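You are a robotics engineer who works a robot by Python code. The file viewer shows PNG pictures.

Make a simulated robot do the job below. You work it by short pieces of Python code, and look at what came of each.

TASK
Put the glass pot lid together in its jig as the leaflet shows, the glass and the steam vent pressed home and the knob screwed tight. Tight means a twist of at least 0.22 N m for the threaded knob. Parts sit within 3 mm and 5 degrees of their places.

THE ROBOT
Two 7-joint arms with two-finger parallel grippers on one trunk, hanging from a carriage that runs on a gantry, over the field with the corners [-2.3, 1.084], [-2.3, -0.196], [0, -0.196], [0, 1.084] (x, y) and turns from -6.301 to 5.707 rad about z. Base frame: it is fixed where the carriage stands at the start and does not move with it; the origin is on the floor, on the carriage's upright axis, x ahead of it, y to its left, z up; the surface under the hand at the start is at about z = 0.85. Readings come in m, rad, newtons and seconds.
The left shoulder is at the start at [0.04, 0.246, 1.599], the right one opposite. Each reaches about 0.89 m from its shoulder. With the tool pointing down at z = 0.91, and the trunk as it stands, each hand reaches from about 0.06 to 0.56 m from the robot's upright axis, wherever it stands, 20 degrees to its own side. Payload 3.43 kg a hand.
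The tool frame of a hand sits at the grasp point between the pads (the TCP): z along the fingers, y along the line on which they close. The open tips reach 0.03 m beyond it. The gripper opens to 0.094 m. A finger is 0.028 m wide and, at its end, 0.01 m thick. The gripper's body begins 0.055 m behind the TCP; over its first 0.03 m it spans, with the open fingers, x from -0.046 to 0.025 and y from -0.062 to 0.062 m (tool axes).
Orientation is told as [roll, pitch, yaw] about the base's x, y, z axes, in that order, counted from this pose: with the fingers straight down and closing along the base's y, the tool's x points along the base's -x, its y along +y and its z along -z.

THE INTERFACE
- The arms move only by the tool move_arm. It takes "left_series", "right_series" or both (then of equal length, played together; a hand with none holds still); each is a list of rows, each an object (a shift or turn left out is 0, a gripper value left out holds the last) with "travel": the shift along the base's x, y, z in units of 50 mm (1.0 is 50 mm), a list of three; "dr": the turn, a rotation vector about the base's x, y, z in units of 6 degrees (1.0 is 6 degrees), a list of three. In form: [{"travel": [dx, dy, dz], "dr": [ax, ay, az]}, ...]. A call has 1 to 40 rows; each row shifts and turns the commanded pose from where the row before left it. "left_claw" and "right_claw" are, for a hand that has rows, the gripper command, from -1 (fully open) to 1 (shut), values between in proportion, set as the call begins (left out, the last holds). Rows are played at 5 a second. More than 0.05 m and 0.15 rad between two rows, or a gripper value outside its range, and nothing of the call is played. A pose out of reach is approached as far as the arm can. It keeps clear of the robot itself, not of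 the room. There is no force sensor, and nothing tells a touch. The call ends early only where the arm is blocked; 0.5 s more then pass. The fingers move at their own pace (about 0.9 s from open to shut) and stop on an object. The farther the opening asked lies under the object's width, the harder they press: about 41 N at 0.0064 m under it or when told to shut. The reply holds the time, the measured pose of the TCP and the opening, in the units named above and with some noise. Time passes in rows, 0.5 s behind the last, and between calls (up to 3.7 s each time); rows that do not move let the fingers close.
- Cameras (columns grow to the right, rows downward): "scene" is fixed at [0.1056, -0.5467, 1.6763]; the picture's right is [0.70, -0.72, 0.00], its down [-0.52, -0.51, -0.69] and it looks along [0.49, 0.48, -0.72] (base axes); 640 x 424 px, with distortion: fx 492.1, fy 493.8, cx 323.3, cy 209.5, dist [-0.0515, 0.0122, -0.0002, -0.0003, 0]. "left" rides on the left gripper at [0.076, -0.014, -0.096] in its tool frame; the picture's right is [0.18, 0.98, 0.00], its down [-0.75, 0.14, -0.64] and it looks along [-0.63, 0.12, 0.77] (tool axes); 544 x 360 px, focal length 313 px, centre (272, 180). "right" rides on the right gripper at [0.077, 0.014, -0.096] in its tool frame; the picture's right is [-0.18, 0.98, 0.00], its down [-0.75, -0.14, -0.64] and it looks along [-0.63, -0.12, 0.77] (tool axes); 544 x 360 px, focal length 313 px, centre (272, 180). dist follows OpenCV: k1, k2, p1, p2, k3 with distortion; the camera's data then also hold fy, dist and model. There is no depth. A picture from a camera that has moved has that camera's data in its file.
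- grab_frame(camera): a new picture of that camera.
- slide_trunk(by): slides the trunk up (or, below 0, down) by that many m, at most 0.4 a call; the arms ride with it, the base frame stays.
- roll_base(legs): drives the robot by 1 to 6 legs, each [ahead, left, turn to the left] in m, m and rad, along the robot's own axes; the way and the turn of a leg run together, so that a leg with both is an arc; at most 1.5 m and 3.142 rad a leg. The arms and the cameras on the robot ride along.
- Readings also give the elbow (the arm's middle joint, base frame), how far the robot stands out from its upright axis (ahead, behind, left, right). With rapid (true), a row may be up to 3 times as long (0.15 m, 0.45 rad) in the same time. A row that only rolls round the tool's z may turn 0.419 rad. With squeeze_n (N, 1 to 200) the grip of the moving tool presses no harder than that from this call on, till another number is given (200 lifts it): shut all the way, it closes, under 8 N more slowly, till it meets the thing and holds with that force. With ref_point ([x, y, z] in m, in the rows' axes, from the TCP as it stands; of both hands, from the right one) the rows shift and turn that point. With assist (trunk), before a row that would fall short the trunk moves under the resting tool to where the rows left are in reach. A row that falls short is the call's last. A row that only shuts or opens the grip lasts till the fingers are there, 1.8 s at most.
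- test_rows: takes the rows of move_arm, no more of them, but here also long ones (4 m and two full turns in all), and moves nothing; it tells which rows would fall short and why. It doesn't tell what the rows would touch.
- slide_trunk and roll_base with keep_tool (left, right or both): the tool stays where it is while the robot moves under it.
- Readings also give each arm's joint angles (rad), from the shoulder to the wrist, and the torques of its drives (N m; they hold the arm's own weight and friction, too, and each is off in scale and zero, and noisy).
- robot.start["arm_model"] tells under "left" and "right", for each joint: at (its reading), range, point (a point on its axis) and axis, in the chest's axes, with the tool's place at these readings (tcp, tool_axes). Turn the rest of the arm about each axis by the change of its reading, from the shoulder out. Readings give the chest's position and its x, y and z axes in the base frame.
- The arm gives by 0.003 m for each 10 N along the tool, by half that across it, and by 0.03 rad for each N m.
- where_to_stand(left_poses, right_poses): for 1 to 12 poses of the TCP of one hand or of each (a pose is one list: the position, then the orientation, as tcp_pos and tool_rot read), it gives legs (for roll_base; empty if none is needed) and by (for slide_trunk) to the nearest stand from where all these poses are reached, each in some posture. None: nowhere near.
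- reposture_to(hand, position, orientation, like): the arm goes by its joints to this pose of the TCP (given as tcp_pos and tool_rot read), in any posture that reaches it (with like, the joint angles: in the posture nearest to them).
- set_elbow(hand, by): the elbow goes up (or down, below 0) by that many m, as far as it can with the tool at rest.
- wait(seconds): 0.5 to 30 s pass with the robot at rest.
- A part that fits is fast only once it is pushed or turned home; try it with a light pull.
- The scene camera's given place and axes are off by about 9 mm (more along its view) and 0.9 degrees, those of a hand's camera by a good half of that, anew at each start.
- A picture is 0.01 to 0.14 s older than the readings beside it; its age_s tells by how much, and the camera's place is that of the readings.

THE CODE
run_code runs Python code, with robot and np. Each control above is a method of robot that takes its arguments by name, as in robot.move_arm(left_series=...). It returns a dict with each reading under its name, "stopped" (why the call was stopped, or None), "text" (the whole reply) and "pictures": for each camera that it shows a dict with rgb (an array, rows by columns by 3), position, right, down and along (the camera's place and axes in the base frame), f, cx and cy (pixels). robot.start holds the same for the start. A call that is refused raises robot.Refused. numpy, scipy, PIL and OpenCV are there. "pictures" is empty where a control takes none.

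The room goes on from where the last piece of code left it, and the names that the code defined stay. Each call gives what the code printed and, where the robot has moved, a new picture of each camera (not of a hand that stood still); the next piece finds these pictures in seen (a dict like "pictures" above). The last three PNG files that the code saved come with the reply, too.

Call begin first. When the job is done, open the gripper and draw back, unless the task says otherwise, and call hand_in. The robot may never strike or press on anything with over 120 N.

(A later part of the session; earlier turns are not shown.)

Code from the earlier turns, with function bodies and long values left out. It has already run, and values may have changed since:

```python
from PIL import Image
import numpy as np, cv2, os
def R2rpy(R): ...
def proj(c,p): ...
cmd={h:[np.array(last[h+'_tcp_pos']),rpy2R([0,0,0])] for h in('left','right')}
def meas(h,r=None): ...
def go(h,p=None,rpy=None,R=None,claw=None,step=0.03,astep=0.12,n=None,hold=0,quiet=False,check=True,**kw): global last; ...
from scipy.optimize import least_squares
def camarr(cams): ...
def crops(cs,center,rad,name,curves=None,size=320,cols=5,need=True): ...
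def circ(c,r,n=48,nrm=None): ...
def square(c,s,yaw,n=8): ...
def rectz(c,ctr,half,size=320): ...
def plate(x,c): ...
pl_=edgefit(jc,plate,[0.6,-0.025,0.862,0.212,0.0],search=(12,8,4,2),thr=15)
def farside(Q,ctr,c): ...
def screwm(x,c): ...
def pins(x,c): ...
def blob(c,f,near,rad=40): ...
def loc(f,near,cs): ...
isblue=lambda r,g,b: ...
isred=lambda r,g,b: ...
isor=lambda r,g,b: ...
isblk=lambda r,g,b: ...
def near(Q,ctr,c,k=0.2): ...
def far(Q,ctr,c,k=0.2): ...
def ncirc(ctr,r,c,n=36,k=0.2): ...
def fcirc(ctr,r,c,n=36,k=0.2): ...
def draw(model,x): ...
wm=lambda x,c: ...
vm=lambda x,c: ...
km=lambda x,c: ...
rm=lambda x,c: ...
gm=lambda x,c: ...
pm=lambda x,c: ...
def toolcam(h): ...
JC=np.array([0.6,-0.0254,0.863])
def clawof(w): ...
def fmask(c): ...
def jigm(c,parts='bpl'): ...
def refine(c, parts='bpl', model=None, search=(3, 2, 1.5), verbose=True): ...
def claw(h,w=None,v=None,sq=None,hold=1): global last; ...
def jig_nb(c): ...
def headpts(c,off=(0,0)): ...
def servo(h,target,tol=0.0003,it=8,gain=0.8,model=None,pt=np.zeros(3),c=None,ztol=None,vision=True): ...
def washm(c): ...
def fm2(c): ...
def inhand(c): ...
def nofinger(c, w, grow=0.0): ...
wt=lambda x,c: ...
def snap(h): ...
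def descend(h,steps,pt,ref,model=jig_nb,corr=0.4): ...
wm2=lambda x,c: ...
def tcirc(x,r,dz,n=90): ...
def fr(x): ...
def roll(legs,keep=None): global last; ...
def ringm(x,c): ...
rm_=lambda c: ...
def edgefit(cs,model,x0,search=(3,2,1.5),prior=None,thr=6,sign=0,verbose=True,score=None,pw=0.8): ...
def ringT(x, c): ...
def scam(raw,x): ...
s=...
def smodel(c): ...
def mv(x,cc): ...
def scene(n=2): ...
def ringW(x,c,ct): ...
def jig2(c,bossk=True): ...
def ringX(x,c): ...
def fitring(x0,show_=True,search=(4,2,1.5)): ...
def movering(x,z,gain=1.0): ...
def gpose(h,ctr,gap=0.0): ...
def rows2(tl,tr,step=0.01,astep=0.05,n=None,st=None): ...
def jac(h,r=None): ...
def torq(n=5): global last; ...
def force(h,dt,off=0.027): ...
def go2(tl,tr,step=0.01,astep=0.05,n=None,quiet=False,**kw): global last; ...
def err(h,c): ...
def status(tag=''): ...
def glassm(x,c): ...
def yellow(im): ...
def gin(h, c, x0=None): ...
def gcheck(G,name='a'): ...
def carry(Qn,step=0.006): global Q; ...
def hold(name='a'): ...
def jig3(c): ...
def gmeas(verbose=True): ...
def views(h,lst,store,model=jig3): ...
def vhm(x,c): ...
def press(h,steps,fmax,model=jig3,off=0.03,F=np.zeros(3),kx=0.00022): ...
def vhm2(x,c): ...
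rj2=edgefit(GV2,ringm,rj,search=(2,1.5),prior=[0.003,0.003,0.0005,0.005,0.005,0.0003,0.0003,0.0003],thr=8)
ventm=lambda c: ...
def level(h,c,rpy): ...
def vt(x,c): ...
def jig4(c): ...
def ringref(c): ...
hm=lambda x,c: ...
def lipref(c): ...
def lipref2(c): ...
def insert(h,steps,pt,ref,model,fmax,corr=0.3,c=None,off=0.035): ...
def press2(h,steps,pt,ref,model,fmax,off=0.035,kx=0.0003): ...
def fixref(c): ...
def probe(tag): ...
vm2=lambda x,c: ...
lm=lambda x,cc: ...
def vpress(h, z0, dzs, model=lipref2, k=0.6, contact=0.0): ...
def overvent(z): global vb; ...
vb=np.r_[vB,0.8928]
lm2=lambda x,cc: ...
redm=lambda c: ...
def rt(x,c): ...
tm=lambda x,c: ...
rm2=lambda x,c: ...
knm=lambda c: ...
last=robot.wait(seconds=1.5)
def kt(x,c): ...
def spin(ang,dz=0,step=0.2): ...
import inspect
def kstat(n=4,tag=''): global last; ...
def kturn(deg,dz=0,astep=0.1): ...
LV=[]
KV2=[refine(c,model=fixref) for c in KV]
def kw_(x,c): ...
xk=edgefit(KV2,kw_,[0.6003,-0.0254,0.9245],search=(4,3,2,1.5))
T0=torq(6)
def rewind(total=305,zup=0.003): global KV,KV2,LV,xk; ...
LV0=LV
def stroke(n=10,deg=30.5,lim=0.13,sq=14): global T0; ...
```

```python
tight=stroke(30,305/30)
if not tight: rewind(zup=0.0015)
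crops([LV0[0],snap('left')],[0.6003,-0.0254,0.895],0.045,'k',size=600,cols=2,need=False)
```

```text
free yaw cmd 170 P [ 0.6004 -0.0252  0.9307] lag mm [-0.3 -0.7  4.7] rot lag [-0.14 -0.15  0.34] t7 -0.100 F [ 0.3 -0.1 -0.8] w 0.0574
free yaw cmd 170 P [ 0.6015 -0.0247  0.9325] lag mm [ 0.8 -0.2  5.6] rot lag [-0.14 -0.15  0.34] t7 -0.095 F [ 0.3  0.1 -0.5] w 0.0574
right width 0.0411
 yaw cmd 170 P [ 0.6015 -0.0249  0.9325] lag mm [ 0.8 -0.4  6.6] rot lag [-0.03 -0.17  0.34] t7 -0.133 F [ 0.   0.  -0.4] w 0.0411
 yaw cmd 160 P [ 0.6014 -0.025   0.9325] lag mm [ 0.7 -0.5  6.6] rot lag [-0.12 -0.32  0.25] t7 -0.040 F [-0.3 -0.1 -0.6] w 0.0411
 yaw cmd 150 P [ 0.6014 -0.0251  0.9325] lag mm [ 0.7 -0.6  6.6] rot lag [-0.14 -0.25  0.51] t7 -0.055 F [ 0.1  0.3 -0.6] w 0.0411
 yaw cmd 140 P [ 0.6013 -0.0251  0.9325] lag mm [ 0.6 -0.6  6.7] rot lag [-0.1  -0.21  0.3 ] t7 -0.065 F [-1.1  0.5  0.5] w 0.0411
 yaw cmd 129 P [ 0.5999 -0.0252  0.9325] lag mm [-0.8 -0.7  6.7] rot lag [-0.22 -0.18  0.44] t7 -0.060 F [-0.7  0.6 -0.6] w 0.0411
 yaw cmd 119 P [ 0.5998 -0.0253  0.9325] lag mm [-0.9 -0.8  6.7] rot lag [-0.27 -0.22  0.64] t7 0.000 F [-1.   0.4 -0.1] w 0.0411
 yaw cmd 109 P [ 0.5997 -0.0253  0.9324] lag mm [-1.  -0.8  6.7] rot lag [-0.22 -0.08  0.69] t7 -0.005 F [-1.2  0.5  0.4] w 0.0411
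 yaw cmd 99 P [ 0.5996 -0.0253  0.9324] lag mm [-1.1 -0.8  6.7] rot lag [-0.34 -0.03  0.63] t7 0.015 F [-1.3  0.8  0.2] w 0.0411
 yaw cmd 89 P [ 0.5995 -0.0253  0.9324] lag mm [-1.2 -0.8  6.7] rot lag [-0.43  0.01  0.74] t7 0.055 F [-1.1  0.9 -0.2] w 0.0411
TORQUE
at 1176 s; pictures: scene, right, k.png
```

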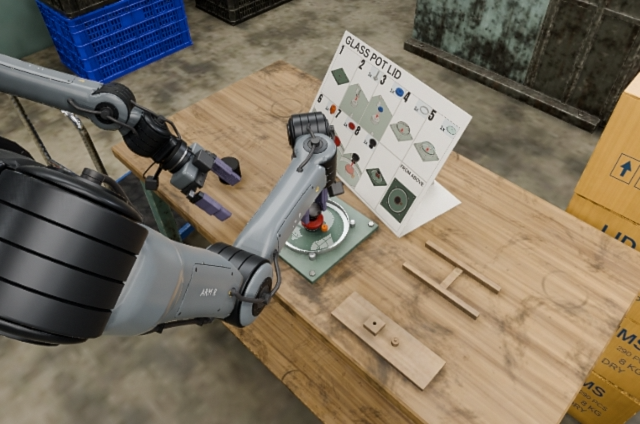

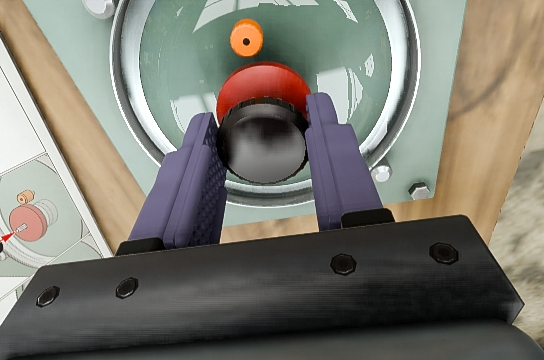

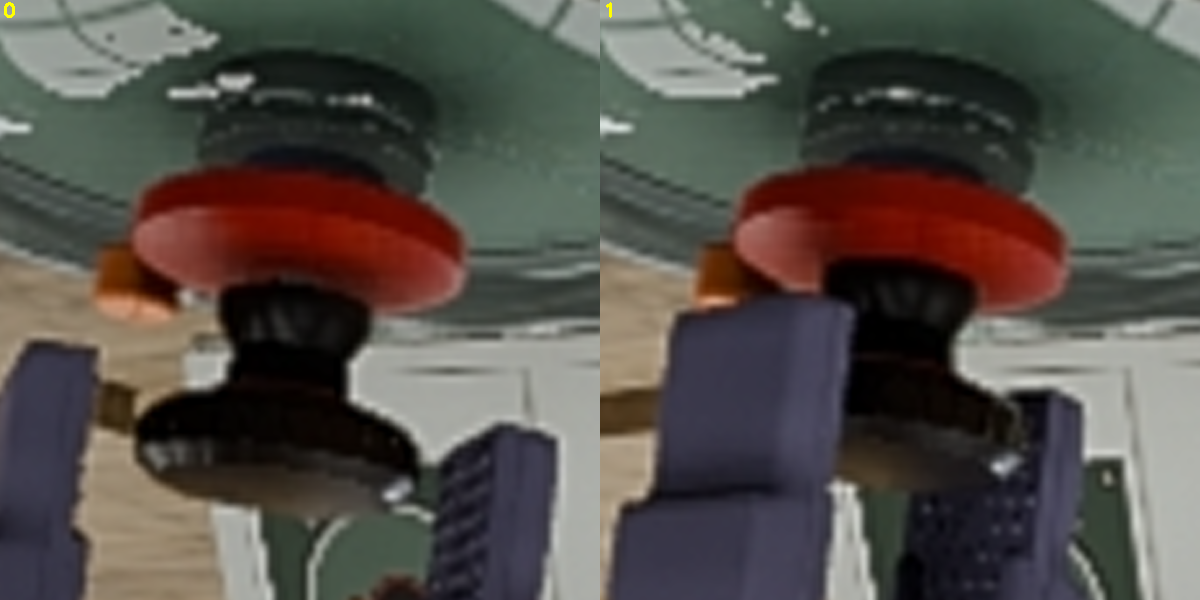

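```python
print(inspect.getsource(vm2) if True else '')
claw('right',v=1,sq=28); kstat(6)
def ventpx(c):
    im=c['rgb'].astype(float); m=(im[...,0]>170)&(im[...,1]>75)&(im[...,1]<170)&(im[...,2]<0.75*im[...,1])&(im[...,0]>1.35*im[...,1])
    q=proj(c,np.array([0.6007,-0.062,0.889])); yy,xx=np.nonzero(m); k=np.hypot(xx-q[0],yy-q[1])<35
    return (np.array([xx[k].mean(),yy[k].mean()])-q).round(1) if k.sum()>5 else None, k.sum()
print(ventpx(snap('right')))
for i in range(5):
    kturn(-8,0,astep=0.07); T,P,dr=kstat(6); print('   vent',ventpx(snap('right')))
    if T[6]+0.1>0.36: break
```

```text
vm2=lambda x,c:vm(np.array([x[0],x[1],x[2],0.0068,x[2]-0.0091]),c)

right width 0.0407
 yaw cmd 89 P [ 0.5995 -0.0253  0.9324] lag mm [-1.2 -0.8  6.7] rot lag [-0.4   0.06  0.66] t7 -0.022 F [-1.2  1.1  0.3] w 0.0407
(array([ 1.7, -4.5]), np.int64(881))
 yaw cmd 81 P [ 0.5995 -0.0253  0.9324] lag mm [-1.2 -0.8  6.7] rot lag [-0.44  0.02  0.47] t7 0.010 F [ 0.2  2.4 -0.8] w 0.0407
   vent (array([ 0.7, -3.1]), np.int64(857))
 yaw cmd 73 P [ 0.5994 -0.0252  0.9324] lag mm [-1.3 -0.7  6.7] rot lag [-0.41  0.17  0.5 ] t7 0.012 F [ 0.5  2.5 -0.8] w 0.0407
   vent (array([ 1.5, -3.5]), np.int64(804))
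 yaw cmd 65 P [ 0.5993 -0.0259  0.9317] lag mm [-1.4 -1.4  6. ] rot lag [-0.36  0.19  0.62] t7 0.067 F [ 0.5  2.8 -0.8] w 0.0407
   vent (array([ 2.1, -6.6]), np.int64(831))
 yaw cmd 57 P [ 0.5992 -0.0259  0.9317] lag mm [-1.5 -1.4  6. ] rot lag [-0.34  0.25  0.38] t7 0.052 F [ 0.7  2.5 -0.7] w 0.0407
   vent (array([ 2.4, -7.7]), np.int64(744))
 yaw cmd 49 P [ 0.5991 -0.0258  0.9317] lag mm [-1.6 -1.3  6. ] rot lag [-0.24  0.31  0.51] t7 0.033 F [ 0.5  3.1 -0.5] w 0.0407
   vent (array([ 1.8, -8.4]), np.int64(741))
at 1195 s; pictures: scene, right
```

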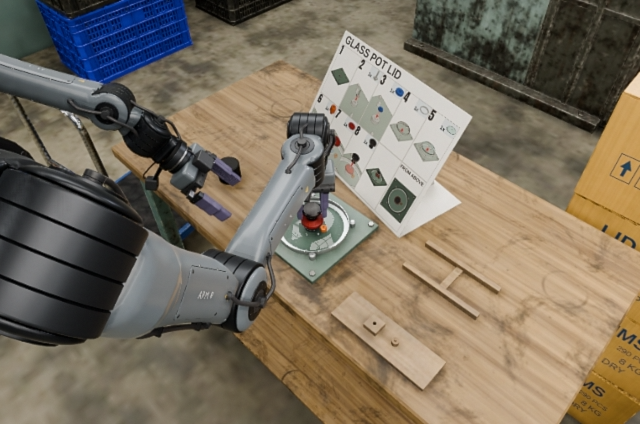

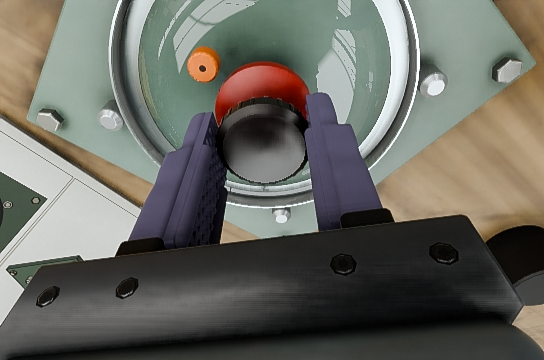

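```python
print(vb)
def ventfit(cs,x0=[0.6007,-0.062,0.8928]):
    x=edgefit(cs,vm2,x0,search=(6,4,3,2,1.5),prior=[0.01,0.002,0.0005],verbose=False)
    print('vent',x.round(4),'angle from -y: %.1f deg'%np.degrees(np.arctan2(x[0]-0.6003,-(x[1]+0.0254))))
    return x
c=refine(snap('right'),model=fixref)
x=ventfit([c])
for cc in KV2: 
    try: ventfit([cc])
    except Exception as e: print('x')
crops([c]+KV2,[0.6007,-0.062,0.89],0.02,'k',curves=lambda c:[a[0] if isinstance(a,tuple) else a for a in vm2(np.array([0.6007,-0.062,0.8928]),c)],size=400,cols=3,need=False)
```

```text
[ 0.6007 -0.0619  0.8928]
right refine d [ 0.18 -0.12  0.35  0.05 -0.17  0.19] tool [ 0.5999 -0.0256  0.9324] [-0.02  0.3  49.07] vs cmd [-0.8  -1.11  6.76]
vent [ 0.6001 -0.0623  0.8928] angle from -y: -0.4 deg
vent [ 0.6007 -0.063   0.8929] angle from -y: 0.6 deg
vent [ 0.6023 -0.0614  0.8928] angle from -y: 3.1 deg
vent [ 0.6003 -0.0628  0.8929] angle from -y: 0.0 deg
vent [ 0.6005 -0.0632  0.8929] angle from -y: 0.4 deg
vent [ 0.6006 -0.0627  0.8928] angle from -y: 0.4 deg
at 1196 s; pictures: scene, k.png
```

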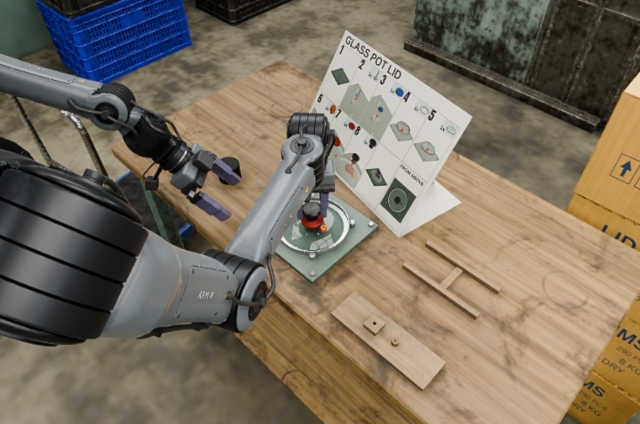

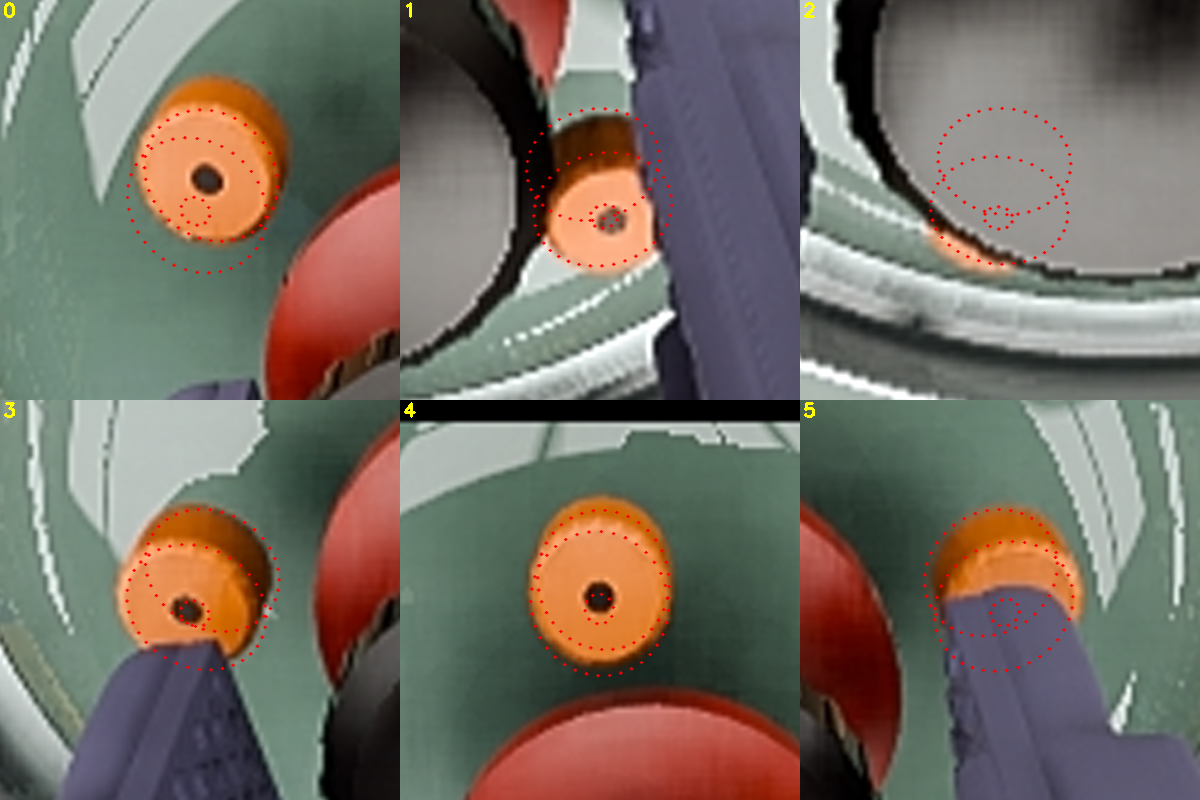

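```python
def bp(c,q,z):
    d=c['along']+c['right']*(q[0]-c['cx'])/c['f']+c['down']*(q[1]-c['cy'])/c['f']
    return c['position']+d*(z-c['position'][2])/d[2]
def venthole(c,z=0.8928):
    im=c['rgb'].astype(float); m=((im[...,0]>170)&(im[...,1]>75)&(im[...,1]<190)&(im[...,2]<0.8*im[...,1])&(im[...,0]>1.3*im[...,1])).astype(np.uint8)
    q0=proj(c,np.array([0.6007,-0.062,0.889]))
    n,lab,st,cen=cv2.connectedComponentsWithStats(1-m,connectivity=4)
    k=[i for i in range(1,n) if 15<st[i,4]<90 and np.hypot(*(cen[i]-q0))<45]
    if not k: print('no hole'); return None
    k=min(k,key=lambda i:im[lab==i].mean())
    q=cen[k]
    so=least_squares(lambda x:proj(c,np.array([x[0],x[1],z]))-q,[0.6,-0.062],x_scale=0.001); x=so.x
    print('vent',x.round(4),'r %.4f'%np.hypot(x[0]-0.6003,x[1]+0.0254),'angle (ccw +) %.1f deg'%np.degrees(np.arctan2(x[0]-0.6003,-(x[1]+0.0254))))
    return x
for cc in [c]+KV2: venthole(cc)
```

```text
vent [ 0.5973 -0.0627] r 0.0374 angle (ccw +) -4.6 deg
vent [ 0.6008 -0.063 ] r 0.0376 angle (ccw +) 0.7 deg
no hole
vent [ 0.6004 -0.0627] r 0.0373 angle (ccw +) 0.2 deg
vent [ 0.6005 -0.0631] r 0.0377 angle (ccw +) 0.4 deg
no hole
at 1196 s; pictures: none, as the robot has not moved
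```

```python
print(JC)
venthole(refine(snap('right'),model=fixref,verbose=False))
for i in range(3):
    kturn(-7,0,astep=0.07); T,P,dr=kstat(6); x=venthole(refine(snap('right'),model=fixref,verbose=False))
    if T[6]+0.1>0.36: break
```

```text
[ 0.6    -0.0254  0.863 ]
vent [ 0.5973 -0.0627] r 0.0374 angle (ccw +) -4.7 deg
 yaw cmd 42 P [ 0.599  -0.0258  0.9317] lag mm [-1.7 -1.3  6. ] rot lag [-0.19  0.19  0.63] t7 0.020 F [ 0.8  3.  -0.8] w 0.0407
vent [ 0.5968 -0.0626] r 0.0373 angle (ccw +) -5.5 deg
 yaw cmd 35 P [ 0.599  -0.0257  0.9317] lag mm [-1.7 -1.2  6. ] rot lag [-0.23  0.33  0.65] t7 0.095 F [ 0.9  3.  -0.7] w 0.0407
vent [ 0.5957 -0.0625] r 0.0374 angle (ccw +) -7.0 deg
 yaw cmd 28 P [ 0.5989 -0.0257  0.9317] lag mm [-1.8 -1.2  6. ] rot lag [-0.09  0.13  0.75] t7 0.048 F [-0.8  1.3 -0.5] w 0.0407
vent [ 0.5945 -0.0623] r 0.0373 angle (ccw +) -8.9 deg
at 1205 s; pictures: scene, right
```

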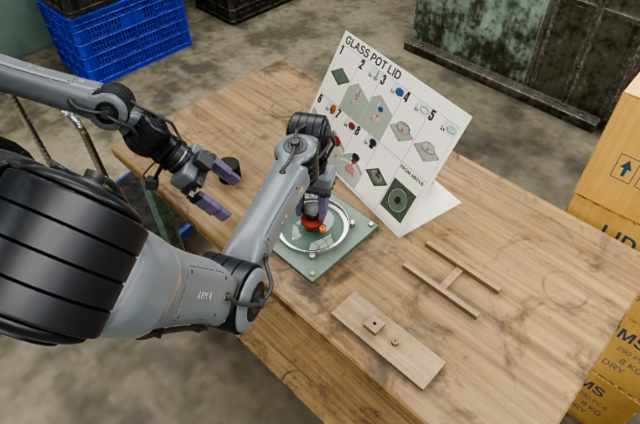

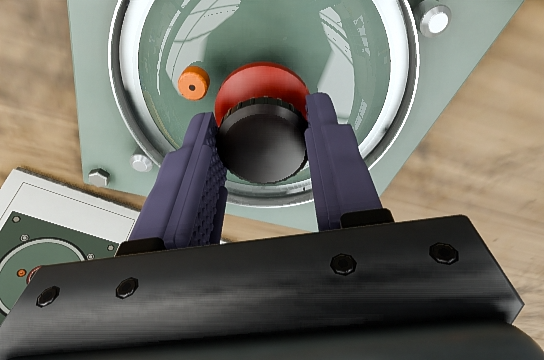

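```python
def vang():
    x=venthole(refine(snap('right'),model=fixref,verbose=False))
    return None if x is None else np.degrees(np.arctan2(x[0]-0.6003,-(x[1]+0.0254)))
print(np.degrees(pl_[3:]),pl_)
go('right',cmd['right'][0]+[0,0,0.001],quiet=True); kstat(6); vang()
for i in range(5):
    kturn(7,0,astep=0.07); T,P,dr=kstat(6); a=vang()
    if a is not None and a>0: break
```

```text
[11.9707  0.0688] [ 0.6001 -0.0255  0.862   0.2089  0.0012]
 yaw cmd 28 P [ 0.5989 -0.0257  0.9317] lag mm [-1.8 -1.2  5. ] rot lag [-0.16  0.18  0.64] t7 -0.008 F [-0.1  3.   1.9] w 0.0407
vent [ 0.5946 -0.0622] r 0.0373 angle (ccw +) -8.8 deg
 yaw cmd 35 P [ 0.5993 -0.0258  0.9321] lag mm [-1.4 -1.3  5.5] rot lag [-0.19  0.48  0.23] t7 -0.095 F [0.2 1.7 4.3] w 0.0407
vent [ 0.5992 -0.0627] r 0.0373 angle (ccw +) -1.7 deg
 yaw cmd 42 P [ 0.5988 -0.0249  0.9323] lag mm [-1.9 -0.4  5.6] rot lag [-0.21  0.46  0.38] t7 -0.260 F [-0.5  3.4  2.3] w 0.0407
vent [ 0.602  -0.0626] r 0.0372 angle (ccw +) 2.6 deg
at 1215 s; pictures: scene, right
```

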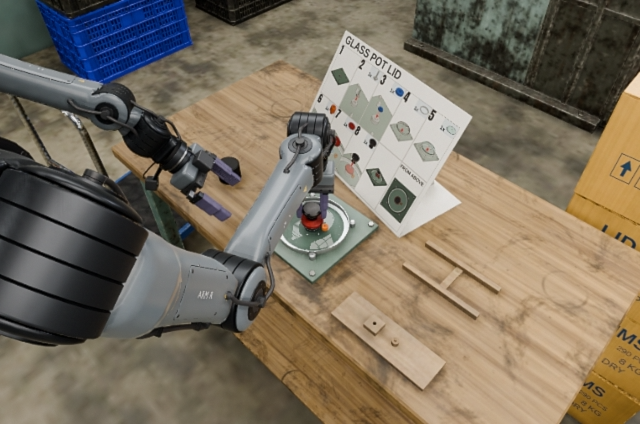

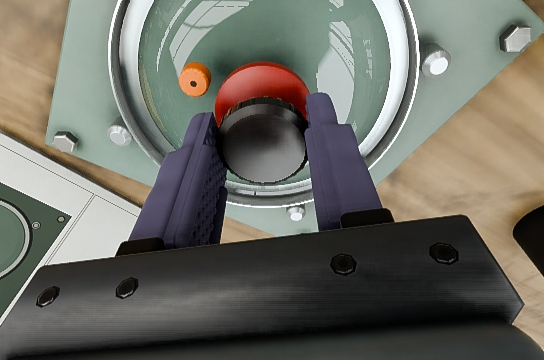

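```python
kturn(-1,0); kstat(4)
for i in range(3):
    go('right',cmd['right'][0]+[-0.0006,0.0004,-0.002],quiet=True); kstat(4)
vang()
for i in range(4):
    kturn(-7,0,astep=0.07); T,P,dr=kstat(6); a=vang()
    if T[6]+0.1>0.45 or (a is not None and a<-5): break
```

```text
yaw cmd 41 P [ 0.5983 -0.0252  0.9323] lag mm [-2.4 -0.7  5.6] rot lag [0.01 0.08 0.36] t7 -0.085 F [-1.5  2.2  2.7] w 0.0407
 yaw cmd 41 P [ 0.5994 -0.0261  0.9319] lag mm [-0.7 -2.   7.2] rot lag [-0.05  0.05  0.36] t7 -0.133 F [ 0.5  3.1 -0.2] w 0.0407
 yaw cmd 41 P [ 0.5994 -0.0261  0.9319] lag mm [-0.1 -2.4  9.2] rot lag [-0.04  0.04  0.36] t7 -0.105 F [-0.3  3.9 -4. ] w 0.0407
 yaw cmd 41 P [ 0.5994 -0.026   0.9319] lag mm [ 0.5 -2.7 11.2] rot lag [-0.04  0.04  0.36] t7 -0.120 F [ 0.1  5.2 -7.9] w 0.0407
vent [ 0.6009 -0.0628] r 0.0374 angle (ccw +) 0.9 deg
 yaw cmd 34 P [ 0.5993 -0.0257  0.9318] lag mm [ 0.4 -2.4 11.2] rot lag [-0.1  -0.06  0.46] t7 0.052 F [ 0.2  5.5 -8.7] w 0.0407
vent [ 0.6    -0.0624] r 0.0370 angle (ccw +) -0.5 deg
 yaw cmd 27 P [ 0.5994 -0.0256  0.9318] lag mm [ 0.5 -2.3 11.1] rot lag [-0.1  -0.06  0.86] t7 0.097 F [ 1.7  4.1 -9. ] w 0.0407
vent [ 0.6003 -0.0624] r 0.0370 angle (ccw +) -0.1 deg
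 yaw cmd 20 P [ 0.5994 -0.0256  0.9318] lag mm [ 0.5 -2.3 11.1] rot lag [-0.08 -0.01  0.57] t7 0.108 F [ 1.7  4.2 -8.7] w 0.0407
vent [ 0.5999 -0.0624] r 0.0370 angle (ccw +) -0.6 deg
 yaw cmd 13 P [ 0.5997 -0.026   0.9319] lag mm [ 0.8 -2.7 11.2] rot lag [-0.09 -0.02  0.61] t7 0.092 F [ 1.7  4.4 -8.6] w 0.0407
no hole
at 1234 s; pictures: scene, right
```

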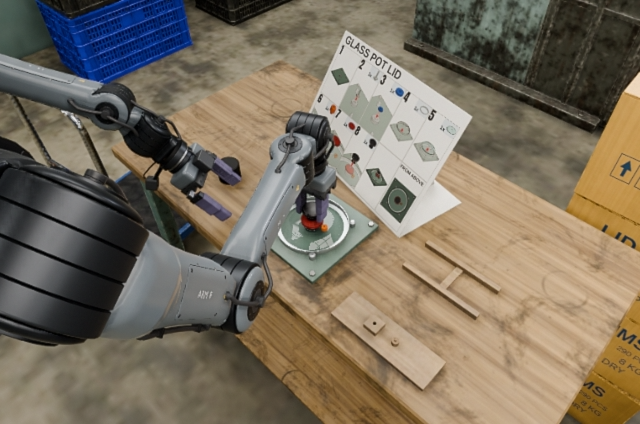

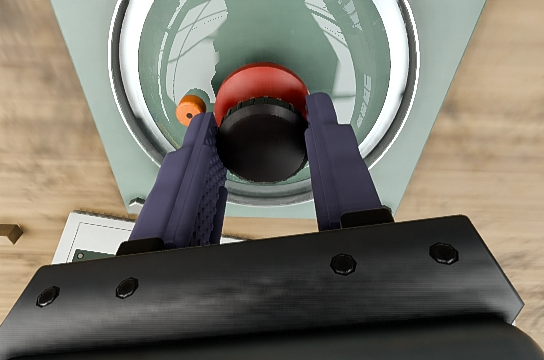

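```python
go('right',cmd['right'][0]+[0.0012,-0.0008,0.004],quiet=True); kstat(6)
kturn(0.5); kstat(6)
claw('right',0.058); kstat(6)
kturn(140-np.degrees(R2rpy(cmd['right'][1])[2]),0,astep=0.25); kstat(6); 
c=refine(snap('right'),model=fixref); venthole(c)
edgefit([c],kw_,xk,search=(4,3,2,1.5),prior=[0.0002,0.0002,0.01])
T0=torq(10); print(T0['right'])
```

```text
yaw cmd 13 P [ 0.5996 -0.0262  0.9319] lag mm [-0.5 -2.1  7.2] rot lag [-0.11 -0.03  0.4 ] t7 -0.067 F [ 1.4  3.6 -3.3] w 0.0407
 yaw cmd 13 P [ 0.5998 -0.0262  0.9319] lag mm [-0.3 -2.1  7.2] rot lag [-0.1   0.13  0.2 ] t7 -0.162 F [ 1.2  4.3 -3.7] w 0.0407
right width 0.0578
 yaw cmd 13 P [ 0.6001 -0.0247  0.9306] lag mm [ 0.  -0.6  5.9] rot lag [-0.12  0.03  0.36] t7 -0.095 F [-1.1  2.  -0.5] w 0.0578
 yaw cmd 140 P [ 0.5998 -0.025   0.9311] lag mm [-0.3 -0.9  6.4] rot lag [ 0.01 -0.31  0.45] t7 -0.075 F [-0.8  0.2 -0. ] w 0.0578
right refine d [-0.02  0.3   0.2   0.12 -0.05 -0.28] tool [ 0.6001 -0.0244  0.9314] [ -0.19   0.2  140.33] vs cmd [-0.04 -0.26  6.75]
vent [ 0.6004 -0.0628] r 0.0374 angle (ccw +) 0.1 deg
fit [ 0.6    -0.0252  0.9231] n 69 med 0.43
[18.994  0.333 -0.595  9.003 -0.104 -0.199 -0.095]
at 1250 s; pictures: scene, right
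```

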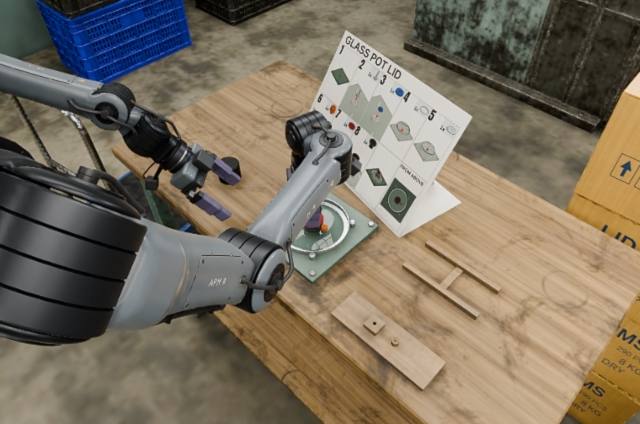

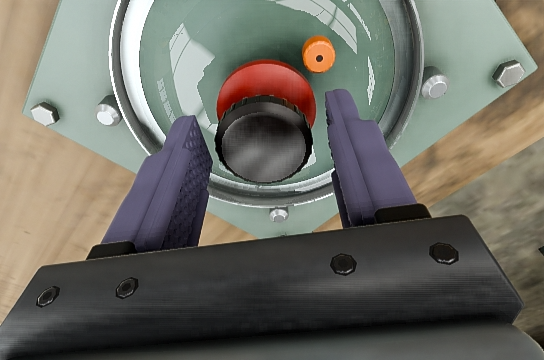

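```python
claw('right',v=1,sq=35); kstat(4)
go('right',cmd['right'][0]+[-0.0015,0,-0.005],quiet=True); kstat(4)
for i in range(11):
    kturn(-10,0,astep=0.07); T,P,dr=kstat(6); a=vang()
    if T[6]+0.095>0.42 or (a is not None and a<-4): break
```

```text
right width 0.0403
 yaw cmd 140 P [ 0.5997 -0.0252  0.9311] lag mm [-0.4 -1.1  6.4] rot lag [ 0.03 -0.32  0.43] t7 -0.105 F [-0.1  0.1 -0. ] w 0.0403
 yaw cmd 140 P [ 0.5998 -0.0252  0.9311] lag mm [ 1.2 -1.1 11.4] rot lag [ 0.03 -0.32  0.43] t7 -0.043 F [  3.2   1.5 -12.5] w 0.0403
 yaw cmd 130 P [ 0.5998 -0.025   0.9311] lag mm [ 1.2 -0.9 11.4] rot lag [-0.04 -0.34  1.06] t7 0.122 F [  4.    1.5 -13. ] w 0.0403
vent [ 0.6002 -0.063 ] r 0.0376 angle (ccw +) -0.1 deg
 yaw cmd 120 P [ 0.5999 -0.025   0.9311] lag mm [ 1.3 -0.9 11.4] rot lag [-0.17 -0.32  0.98] t7 0.107 F [  4.3   1.3 -12.7] w 0.0403
vent [ 0.6003 -0.063 ] r 0.0376 angle (ccw +) -0.0 deg
 yaw cmd 110 P [ 0.5999 -0.025   0.9311] lag mm [ 1.3 -0.9 11.4] rot lag [-0.13 -0.36  1.1 ] t7 0.157 F [ 2.5  0.5 -9.3] w 0.0403
vent [ 0.5998 -0.0631] r 0.0377 angle (ccw +) -0.8 deg
 yaw cmd 100 P [ 0.6   -0.025  0.931] lag mm [ 1.4 -0.9 11.3] rot lag [-0.19 -0.25  0.95] t7 0.152 F [  3.2   0.9 -11.6] w 0.0399
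vent [ 0.5995 -0.0627] r 0.0373 angle (ccw +) -1.2 deg
 yaw cmd 90 P [ 0.6002 -0.025   0.931 ] lag mm [ 1.6 -0.9 11.3] rot lag [-0.2  -0.25  1.11] t7 0.148 F [  2.8   1.2 -11. ] w 0.04
vent [ 0.5995 -0.063 ] r 0.0377 angle (ccw +) -1.3 deg
 yaw cmd 80 P [ 0.6008 -0.0247  0.9301] lag mm [ 2.2 -0.6 10.4] rot lag [-0.2  -0.26  1.08] t7 0.132 F [  2.3   1.4 -11.2] w 0.04
vent [ 0.5993 -0.063 ] r 0.0376 angle (ccw +) -1.6 deg
 yaw cmd 70 P [ 0.6008 -0.0248  0.9301] lag mm [ 2.2 -0.7 10.4] rot lag [-0.14 -0.28  1.25] t7 0.247 F [ 0.7  0.4 -9.9] w 0.04
vent [ 0.5988 -0.0631] r 0.0377 angle (ccw +) -2.3 deg
 yaw cmd 60 P [ 0.601  -0.0248  0.9301] lag mm [ 2.4 -0.7 10.4] rot lag [-0.09 -0.3   1.13] t7 0.260 F [ 1.1 -0.  -9.9] w 0.04
vent [ 0.5982 -0.0627] r 0.0373 angle (ccw +) -3.2 deg
 yaw cmd 50 P [ 0.6012 -0.0247  0.9299] lag mm [ 2.6 -0.6 10.2] rot lag [-0.21 -0.16  1.88] t7 0.543 F [  1.8  -0.2 -10.4] w 0.04
vent [ 0.5961 -0.0623] r 0.0372 angle (ccw +) -6.5 deg
at 1282 s; pictures: scene, right
```

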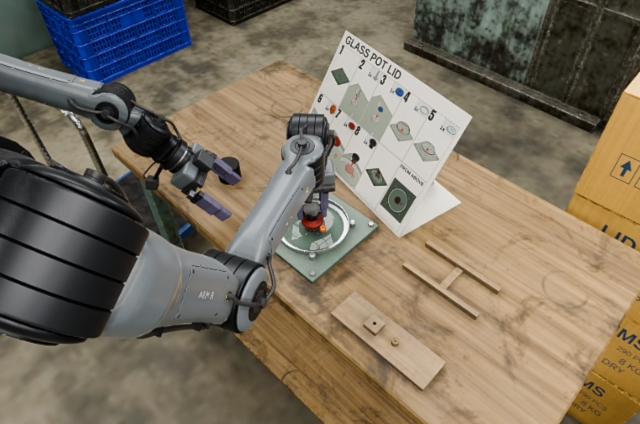

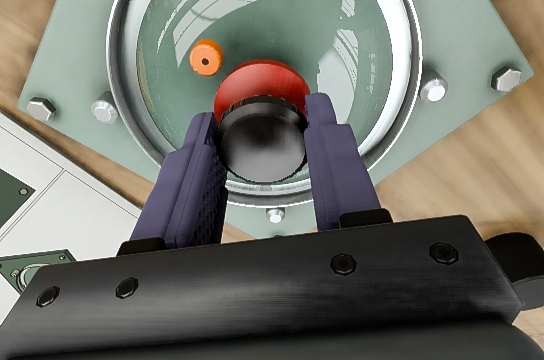

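```python
kturn(1.2); kstat(6)
go('right',cmd['right'][0]+[0.0015,0,0.005],quiet=True); kstat(6); vang()
go('right',cmd['right'][0]+[0.0,0,0.001],quiet=True); kstat(6); vang()
for i in range(5):
    kturn(1.5,0); T,P,dr=kstat(6); a=vang()
    if T[6]+0.095<-0.1 or (a is not None and a>-0.8): break
```

```text
yaw cmd 51 P [ 0.6011 -0.0248  0.9299] lag mm [ 2.5 -0.7 10.2] rot lag [ 0.01 -0.22  1.05] t7 0.205 F [ 0.9  0.8 -9.8] w 0.04
 yaw cmd 51 P [ 0.601  -0.0248  0.9299] lag mm [ 0.9 -0.7  5.2] rot lag [-0.1  -0.22  1.19] t7 0.327 F [-1.5 -1.7  0.3] w 0.04
vent [ 0.5962 -0.0623] r 0.0372 angle (ccw +) -6.3 deg
 yaw cmd 51 P [ 0.601  -0.0249  0.9302] lag mm [ 0.9 -0.8  4.5] rot lag [-0.11 -0.28  1.2 ] t7 0.258 F [-1.4 -0.9  4.9] w 0.04
vent [ 0.5963 -0.0624] r 0.0372 angle (ccw +) -6.2 deg
 yaw cmd 53 P [ 0.6012 -0.0252  0.9305] lag mm [ 1.1 -1.1  4.8] rot lag [ 0.19 -0.22  0.93] t7 0.107 F [-2.8 -0.7  3.7] w 0.04
vent [ 0.5974 -0.0626] r 0.0373 angle (ccw +) -4.5 deg
 yaw cmd 54 P [ 0.6012 -0.025   0.9306] lag mm [ 1.1 -0.9  4.9] rot lag [ 0.05 -0.03  0.69] t7 0.095 F [-2.6 -1.2  3.6] w 0.04
vent [ 0.5981 -0.0625] r 0.0372 angle (ccw +) -3.4 deg
 yaw cmd 56 P [ 0.6011 -0.025   0.9306] lag mm [ 1.  -0.9  4.9] rot lag [ 0.05 -0.03  0.28] t7 -0.002 F [-1.3  0.2  2.9] w 0.04
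vent [ 0.5988 -0.0626] r 0.0373 angle (ccw +) -2.3 deg
 yaw cmd 57 P [ 0.601  -0.025   0.9306] lag mm [ 0.9 -0.9  4.9] rot lag [-0.01 -0.13  0.44] t7 -0.102 F [-2.1 -0.1  3.4] w 0.04
vent [ 0.5998 -0.0628] r 0.0374 angle (ccw +) -0.7 deg
at 1302 s; pictures: scene, right
```

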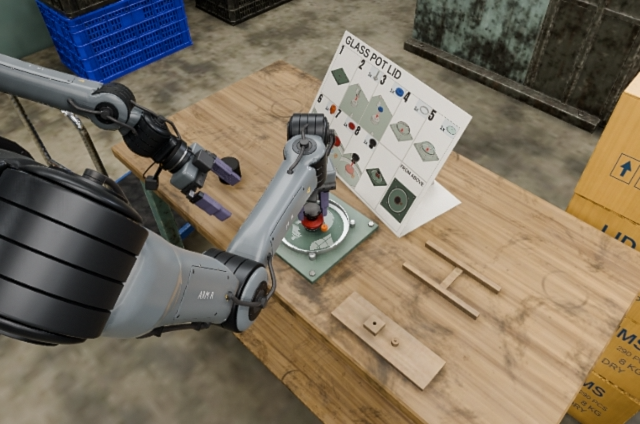

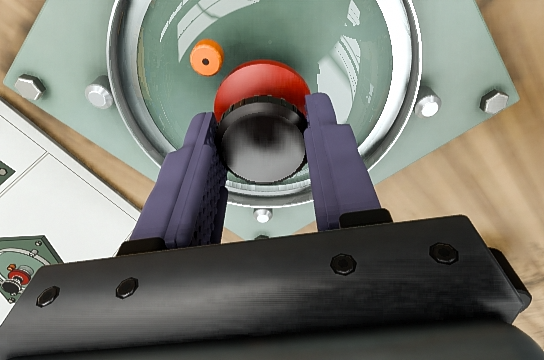

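```python
def rimchk():
    out=[]
    for h in ('left','right'):
        c=refine(snap(h),model=fixref,verbose=False); out.append(c)
    x=edgefit(out,lm2,[0.0005,0,0,0],search=(5,3,2,1.5),prior=[0.005,0.02,0.001,0.001],verbose=False)
    print('rim rise mm %.2f tilt %.2f deg dy %.2f dx %.2f'%(x[0]*1000,np.degrees(x[1]),x[2]*1000,x[3]*1000),'tool z',out[1]['p'][2].round(4))
    return out
A=rimchk()
go('right',cmd['right'][0]+[0.0,0,0.0013],quiet=True); kstat(4)
B=rimchk()
crops([A[0],B[0]],[0.58,0.03,0.868],0.05,'k',size=600,cols=2,need=False)
```

```text
rim rise mm 0.02 tilt 1.07 deg dy -0.34 dx -0.57 tool z 0.9313
 yaw cmd 57 P [ 0.6006 -0.0242  0.9325] lag mm [ 0.5 -0.1  5.5] rot lag [-0.09 -0.08  0.44] t7 -0.075 F [-1.7  0.3  3.8] w 0.04
rim rise mm 1.34 tilt 0.19 deg dy -0.04 dx -0.71 tool z 0.9323
at 1305 s; pictures: scene, k.png
```

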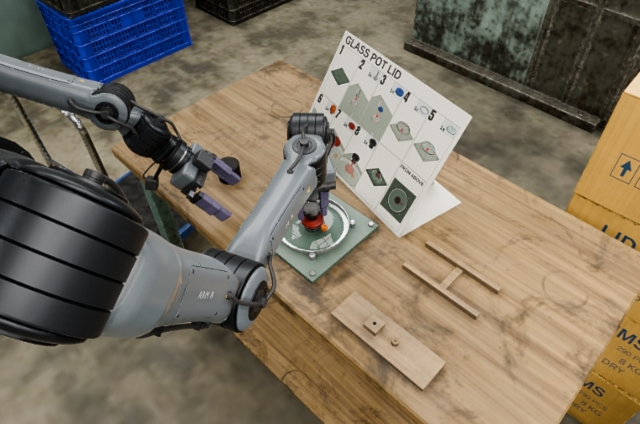

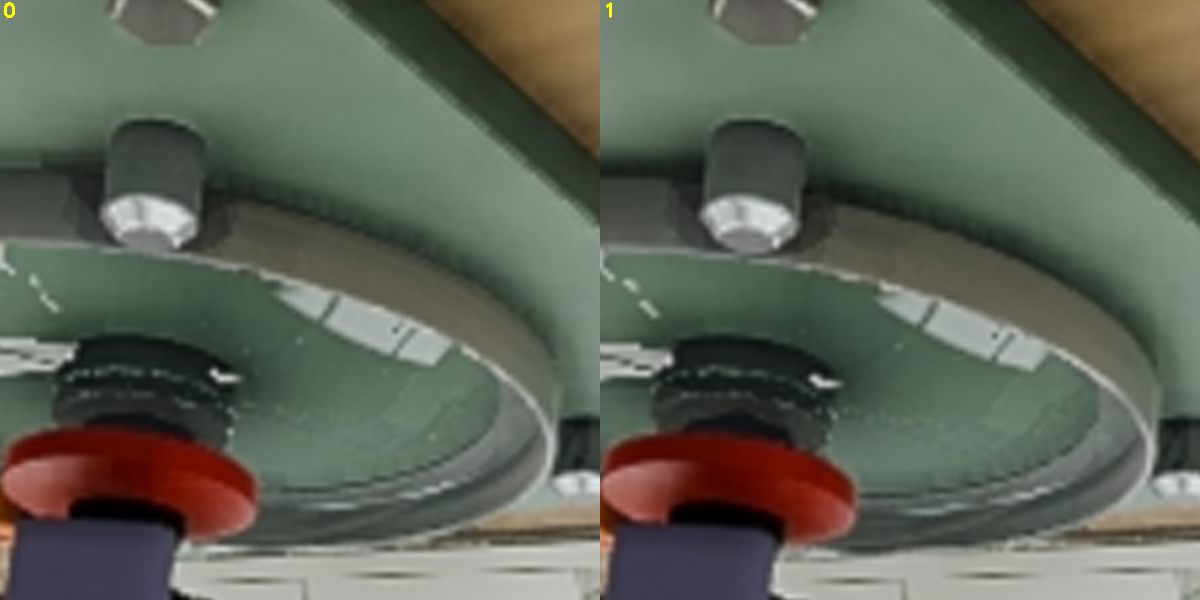

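```python
kturn(0.4)
for i in range(3):
    go('right',cmd['right'][0]+[0.0,0,-0.0012],quiet=True); kstat(3)
rimchk(); vang()
claw('right',0.06); kstat(3)
go('right',cmd['right'][0]+[0,0,0.03],quiet=True)
claw('right',0.094)
KV=[]
for y in (140,90,20,-50,-120):
    cur=np.degrees(R2rpy(cmd['right'][1])[2]); kturn(y-cur,0,astep=0.3); KV.append(snap('right'))
KV2=[refine(c,model=fixref,verbose=False) for c in KV]
for c in KV2: venthole(c)
xk=edgefit(KV2,kw_,xk,search=(4,3,2,1.5)); print('knob top',xk)
xv=edgefit(KV2,vm2,[0.6003,-0.0628,0.8928],search=(3,2,1.5)); print('vent',xv)
xr=edgefit(KV2,lm2,[0,0,0,0],search=(3,2,1.5)); print('rim',xr, rj2)
crops(KV2,[0.6003,-0.0254,0.89],0.085,'k2',size=450,cols=3,need=False)
```

```text
yaw cmd 58 P [ 0.6004 -0.0252  0.9312] lag mm [ 0.3 -1.1  5.4] rot lag [ 0.02 -0.08  0.5 ] t7 -0.077 F [-1.6  0.5  3.4] w 0.04
 yaw cmd 58 P [ 0.6005 -0.025   0.9309] lag mm [ 0.4 -0.9  6.3] rot lag [-0.09 -0.15  0.5 ] t7 -0.057 F [-0.5  0.4  1. ] w 0.04
 yaw cmd 58 P [ 0.6005 -0.025   0.9308] lag mm [ 0.4 -0.9  7.4] rot lag [-0.09 -0.15  0.5 ] t7 -0.040 F [-1.3 -0.5 -2.4] w 0.04
rim rise mm -0.50 tilt 0.67 deg dy -0.16 dx -0.55 tool z 0.9308
vent [ 0.6    -0.0627] r 0.0373 angle (ccw +) -0.4 deg
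right width 0.0602
 yaw cmd 58 P [ 0.6004 -0.0252  0.9298] lag mm [ 0.3 -1.1  6.4] rot lag [-0.09 -0.15  0.5 ] t7 -0.097 F [-0.6  0.6  0.2] w 0.0602
right width 0.0938
vent [ 0.6002 -0.0627] r 0.0373 angle (ccw +) -0.2 deg
vent [ 0.6001 -0.0625] r 0.0371 angle (ccw +) -0.3 deg
vent [ 0.5997 -0.0627] r 0.0373 angle (ccw +) -0.9 deg
no hole
no hole
fit [ 0.6    -0.0253  0.921 ] n 402 med 0.28
knob top [ 0.6    -0.0253  0.921 ]
fit [ 0.6    -0.0629  0.8929] n 172 med 0.31
vent [ 0.6001 -0.0629  0.8929]
fit [ 0.0001 -0.0035  0.0003 -0.0006] n 574 med 0.12
rim [ 0.0001 -0.0035  0.0002 -0.0006] [ 0.6005 -0.026   0.8626 -0.      0.0002  0.0805  0.011   0.0696]
at 1324 s; pictures: scene, right, k2.png
```

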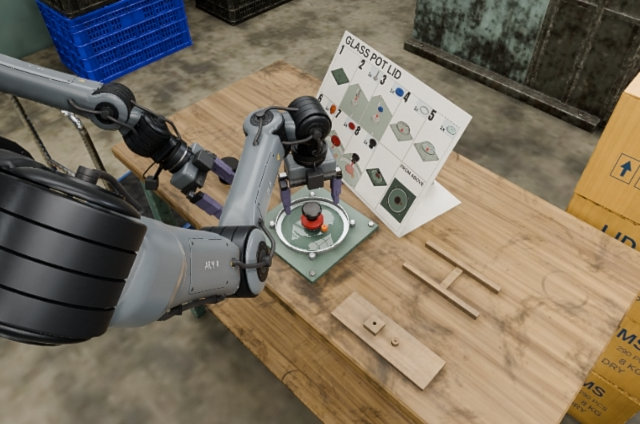

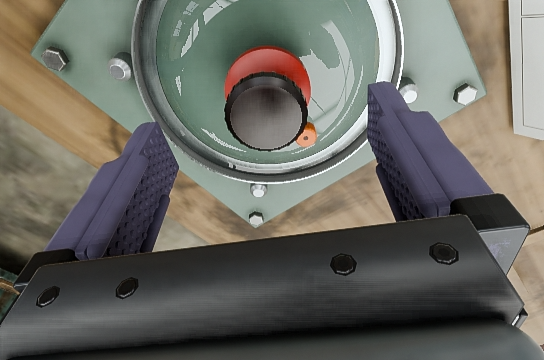

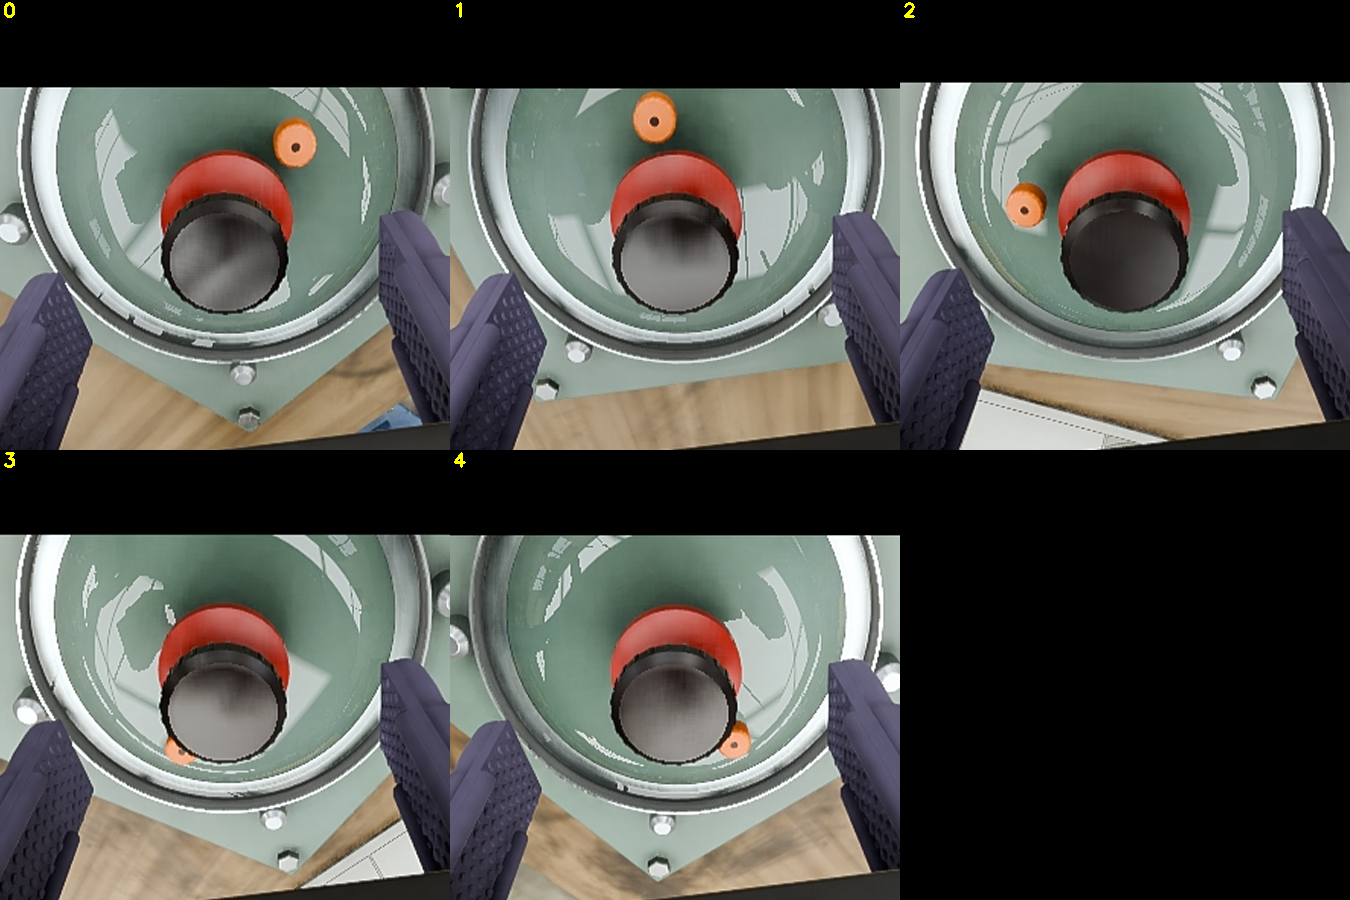

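```python
go('right',cmd['right'][0]+[0,0,0.08],quiet=True)
go('left',cmd['left'][0]+[-0.06,0.08,0.12],quiet=True)
kturn(120,0,astep=0.3)
go('right',[0.47,-0.12,1.09],rpy=[0,0,0])
go('right',[0.45,-0.10,1.12],rpy=[0,-25,10])
for h in ('left','right'): print(h,last[h+'_tcp_pos'],last[h+'_grip_width'])
s=robot.grab_frame(camera='scene')['pictures']['scene']['rgb']
Image.fromarray(s[20:310,230:500]).resize((1080,1160),Image.LANCZOS).save('final.png')
```

```text
Traceback (most recent call last):
  File "code122", line 4, in <module>
    go('right',[0.47,-0.12,1.09],rpy=[0,0,0])
    ~~^^^^^^^^^^^^^^^^^^^^^^^^^^^^^^^^^^^^^^^
  File "code10", line 10, in go
    if 'every row is in reach' not in t: raise RuntimeError(t)
                                         ^^^^^^^^^^^^^^^^^^^^^
RuntimeError: right hand would fall short: row 2, 3, 4, 5 (row 2: joint 6 at its end (1 is at the shoulder); short by 0.033 m and 0.0 rad; the last pose is in reach with the trunk moved by -0.05 m; with assist the robot looks for a place from which the rows are in reach)
at 1329 s; pictures: scene, right, left
```

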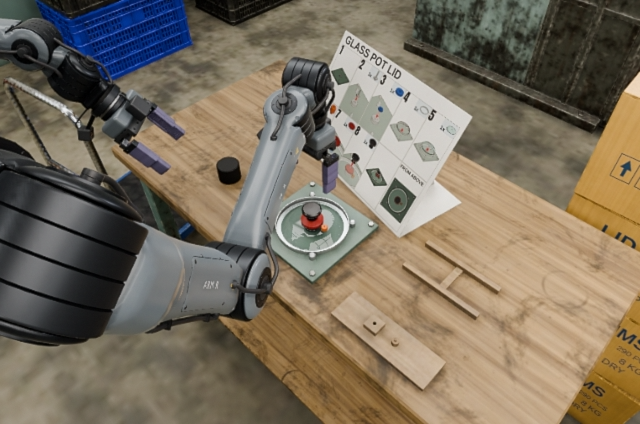

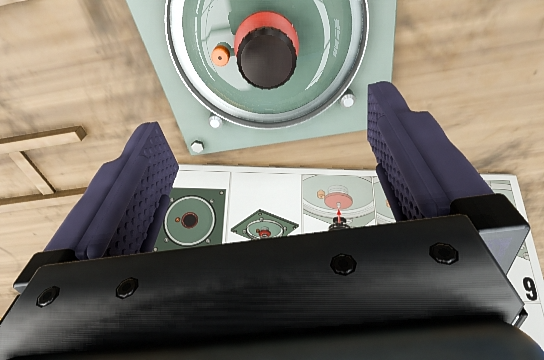

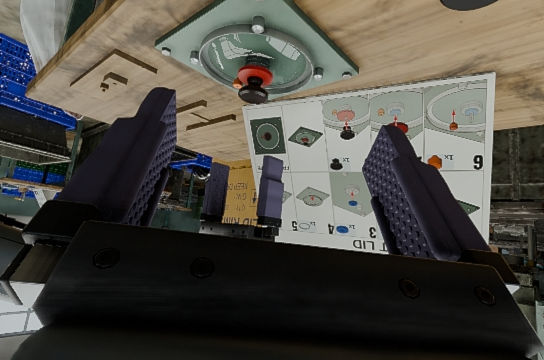

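```python
go('right',[0.50,-0.12,1.06],rpy=[0,-30,0])
for h in ('left','right'): print(h,last[h+'_tcp_pos'],last[h+'_grip_width'])
last=robot.wait(seconds=2)
s=robot.grab_frame(camera='scene')['pictures']['scene']['rgb']
Image.fromarray(s[20:310,230:500]).resize((1080,1160),Image.LANCZOS).save('final.png')
```

```text
right t 1330.2 pos [ 0.4988 -0.1214  1.0664] rpy° [ -0.3 -29.7   0.5] w 0.0938 err mm [-1.2 -1.4  6.4] stopped None
left [0.417, 0.2002, 1.0784] 0.094
right [0.4988, -0.1214, 1.0664] 0.0938
at 1332 s; pictures: scene, right, final.png
```

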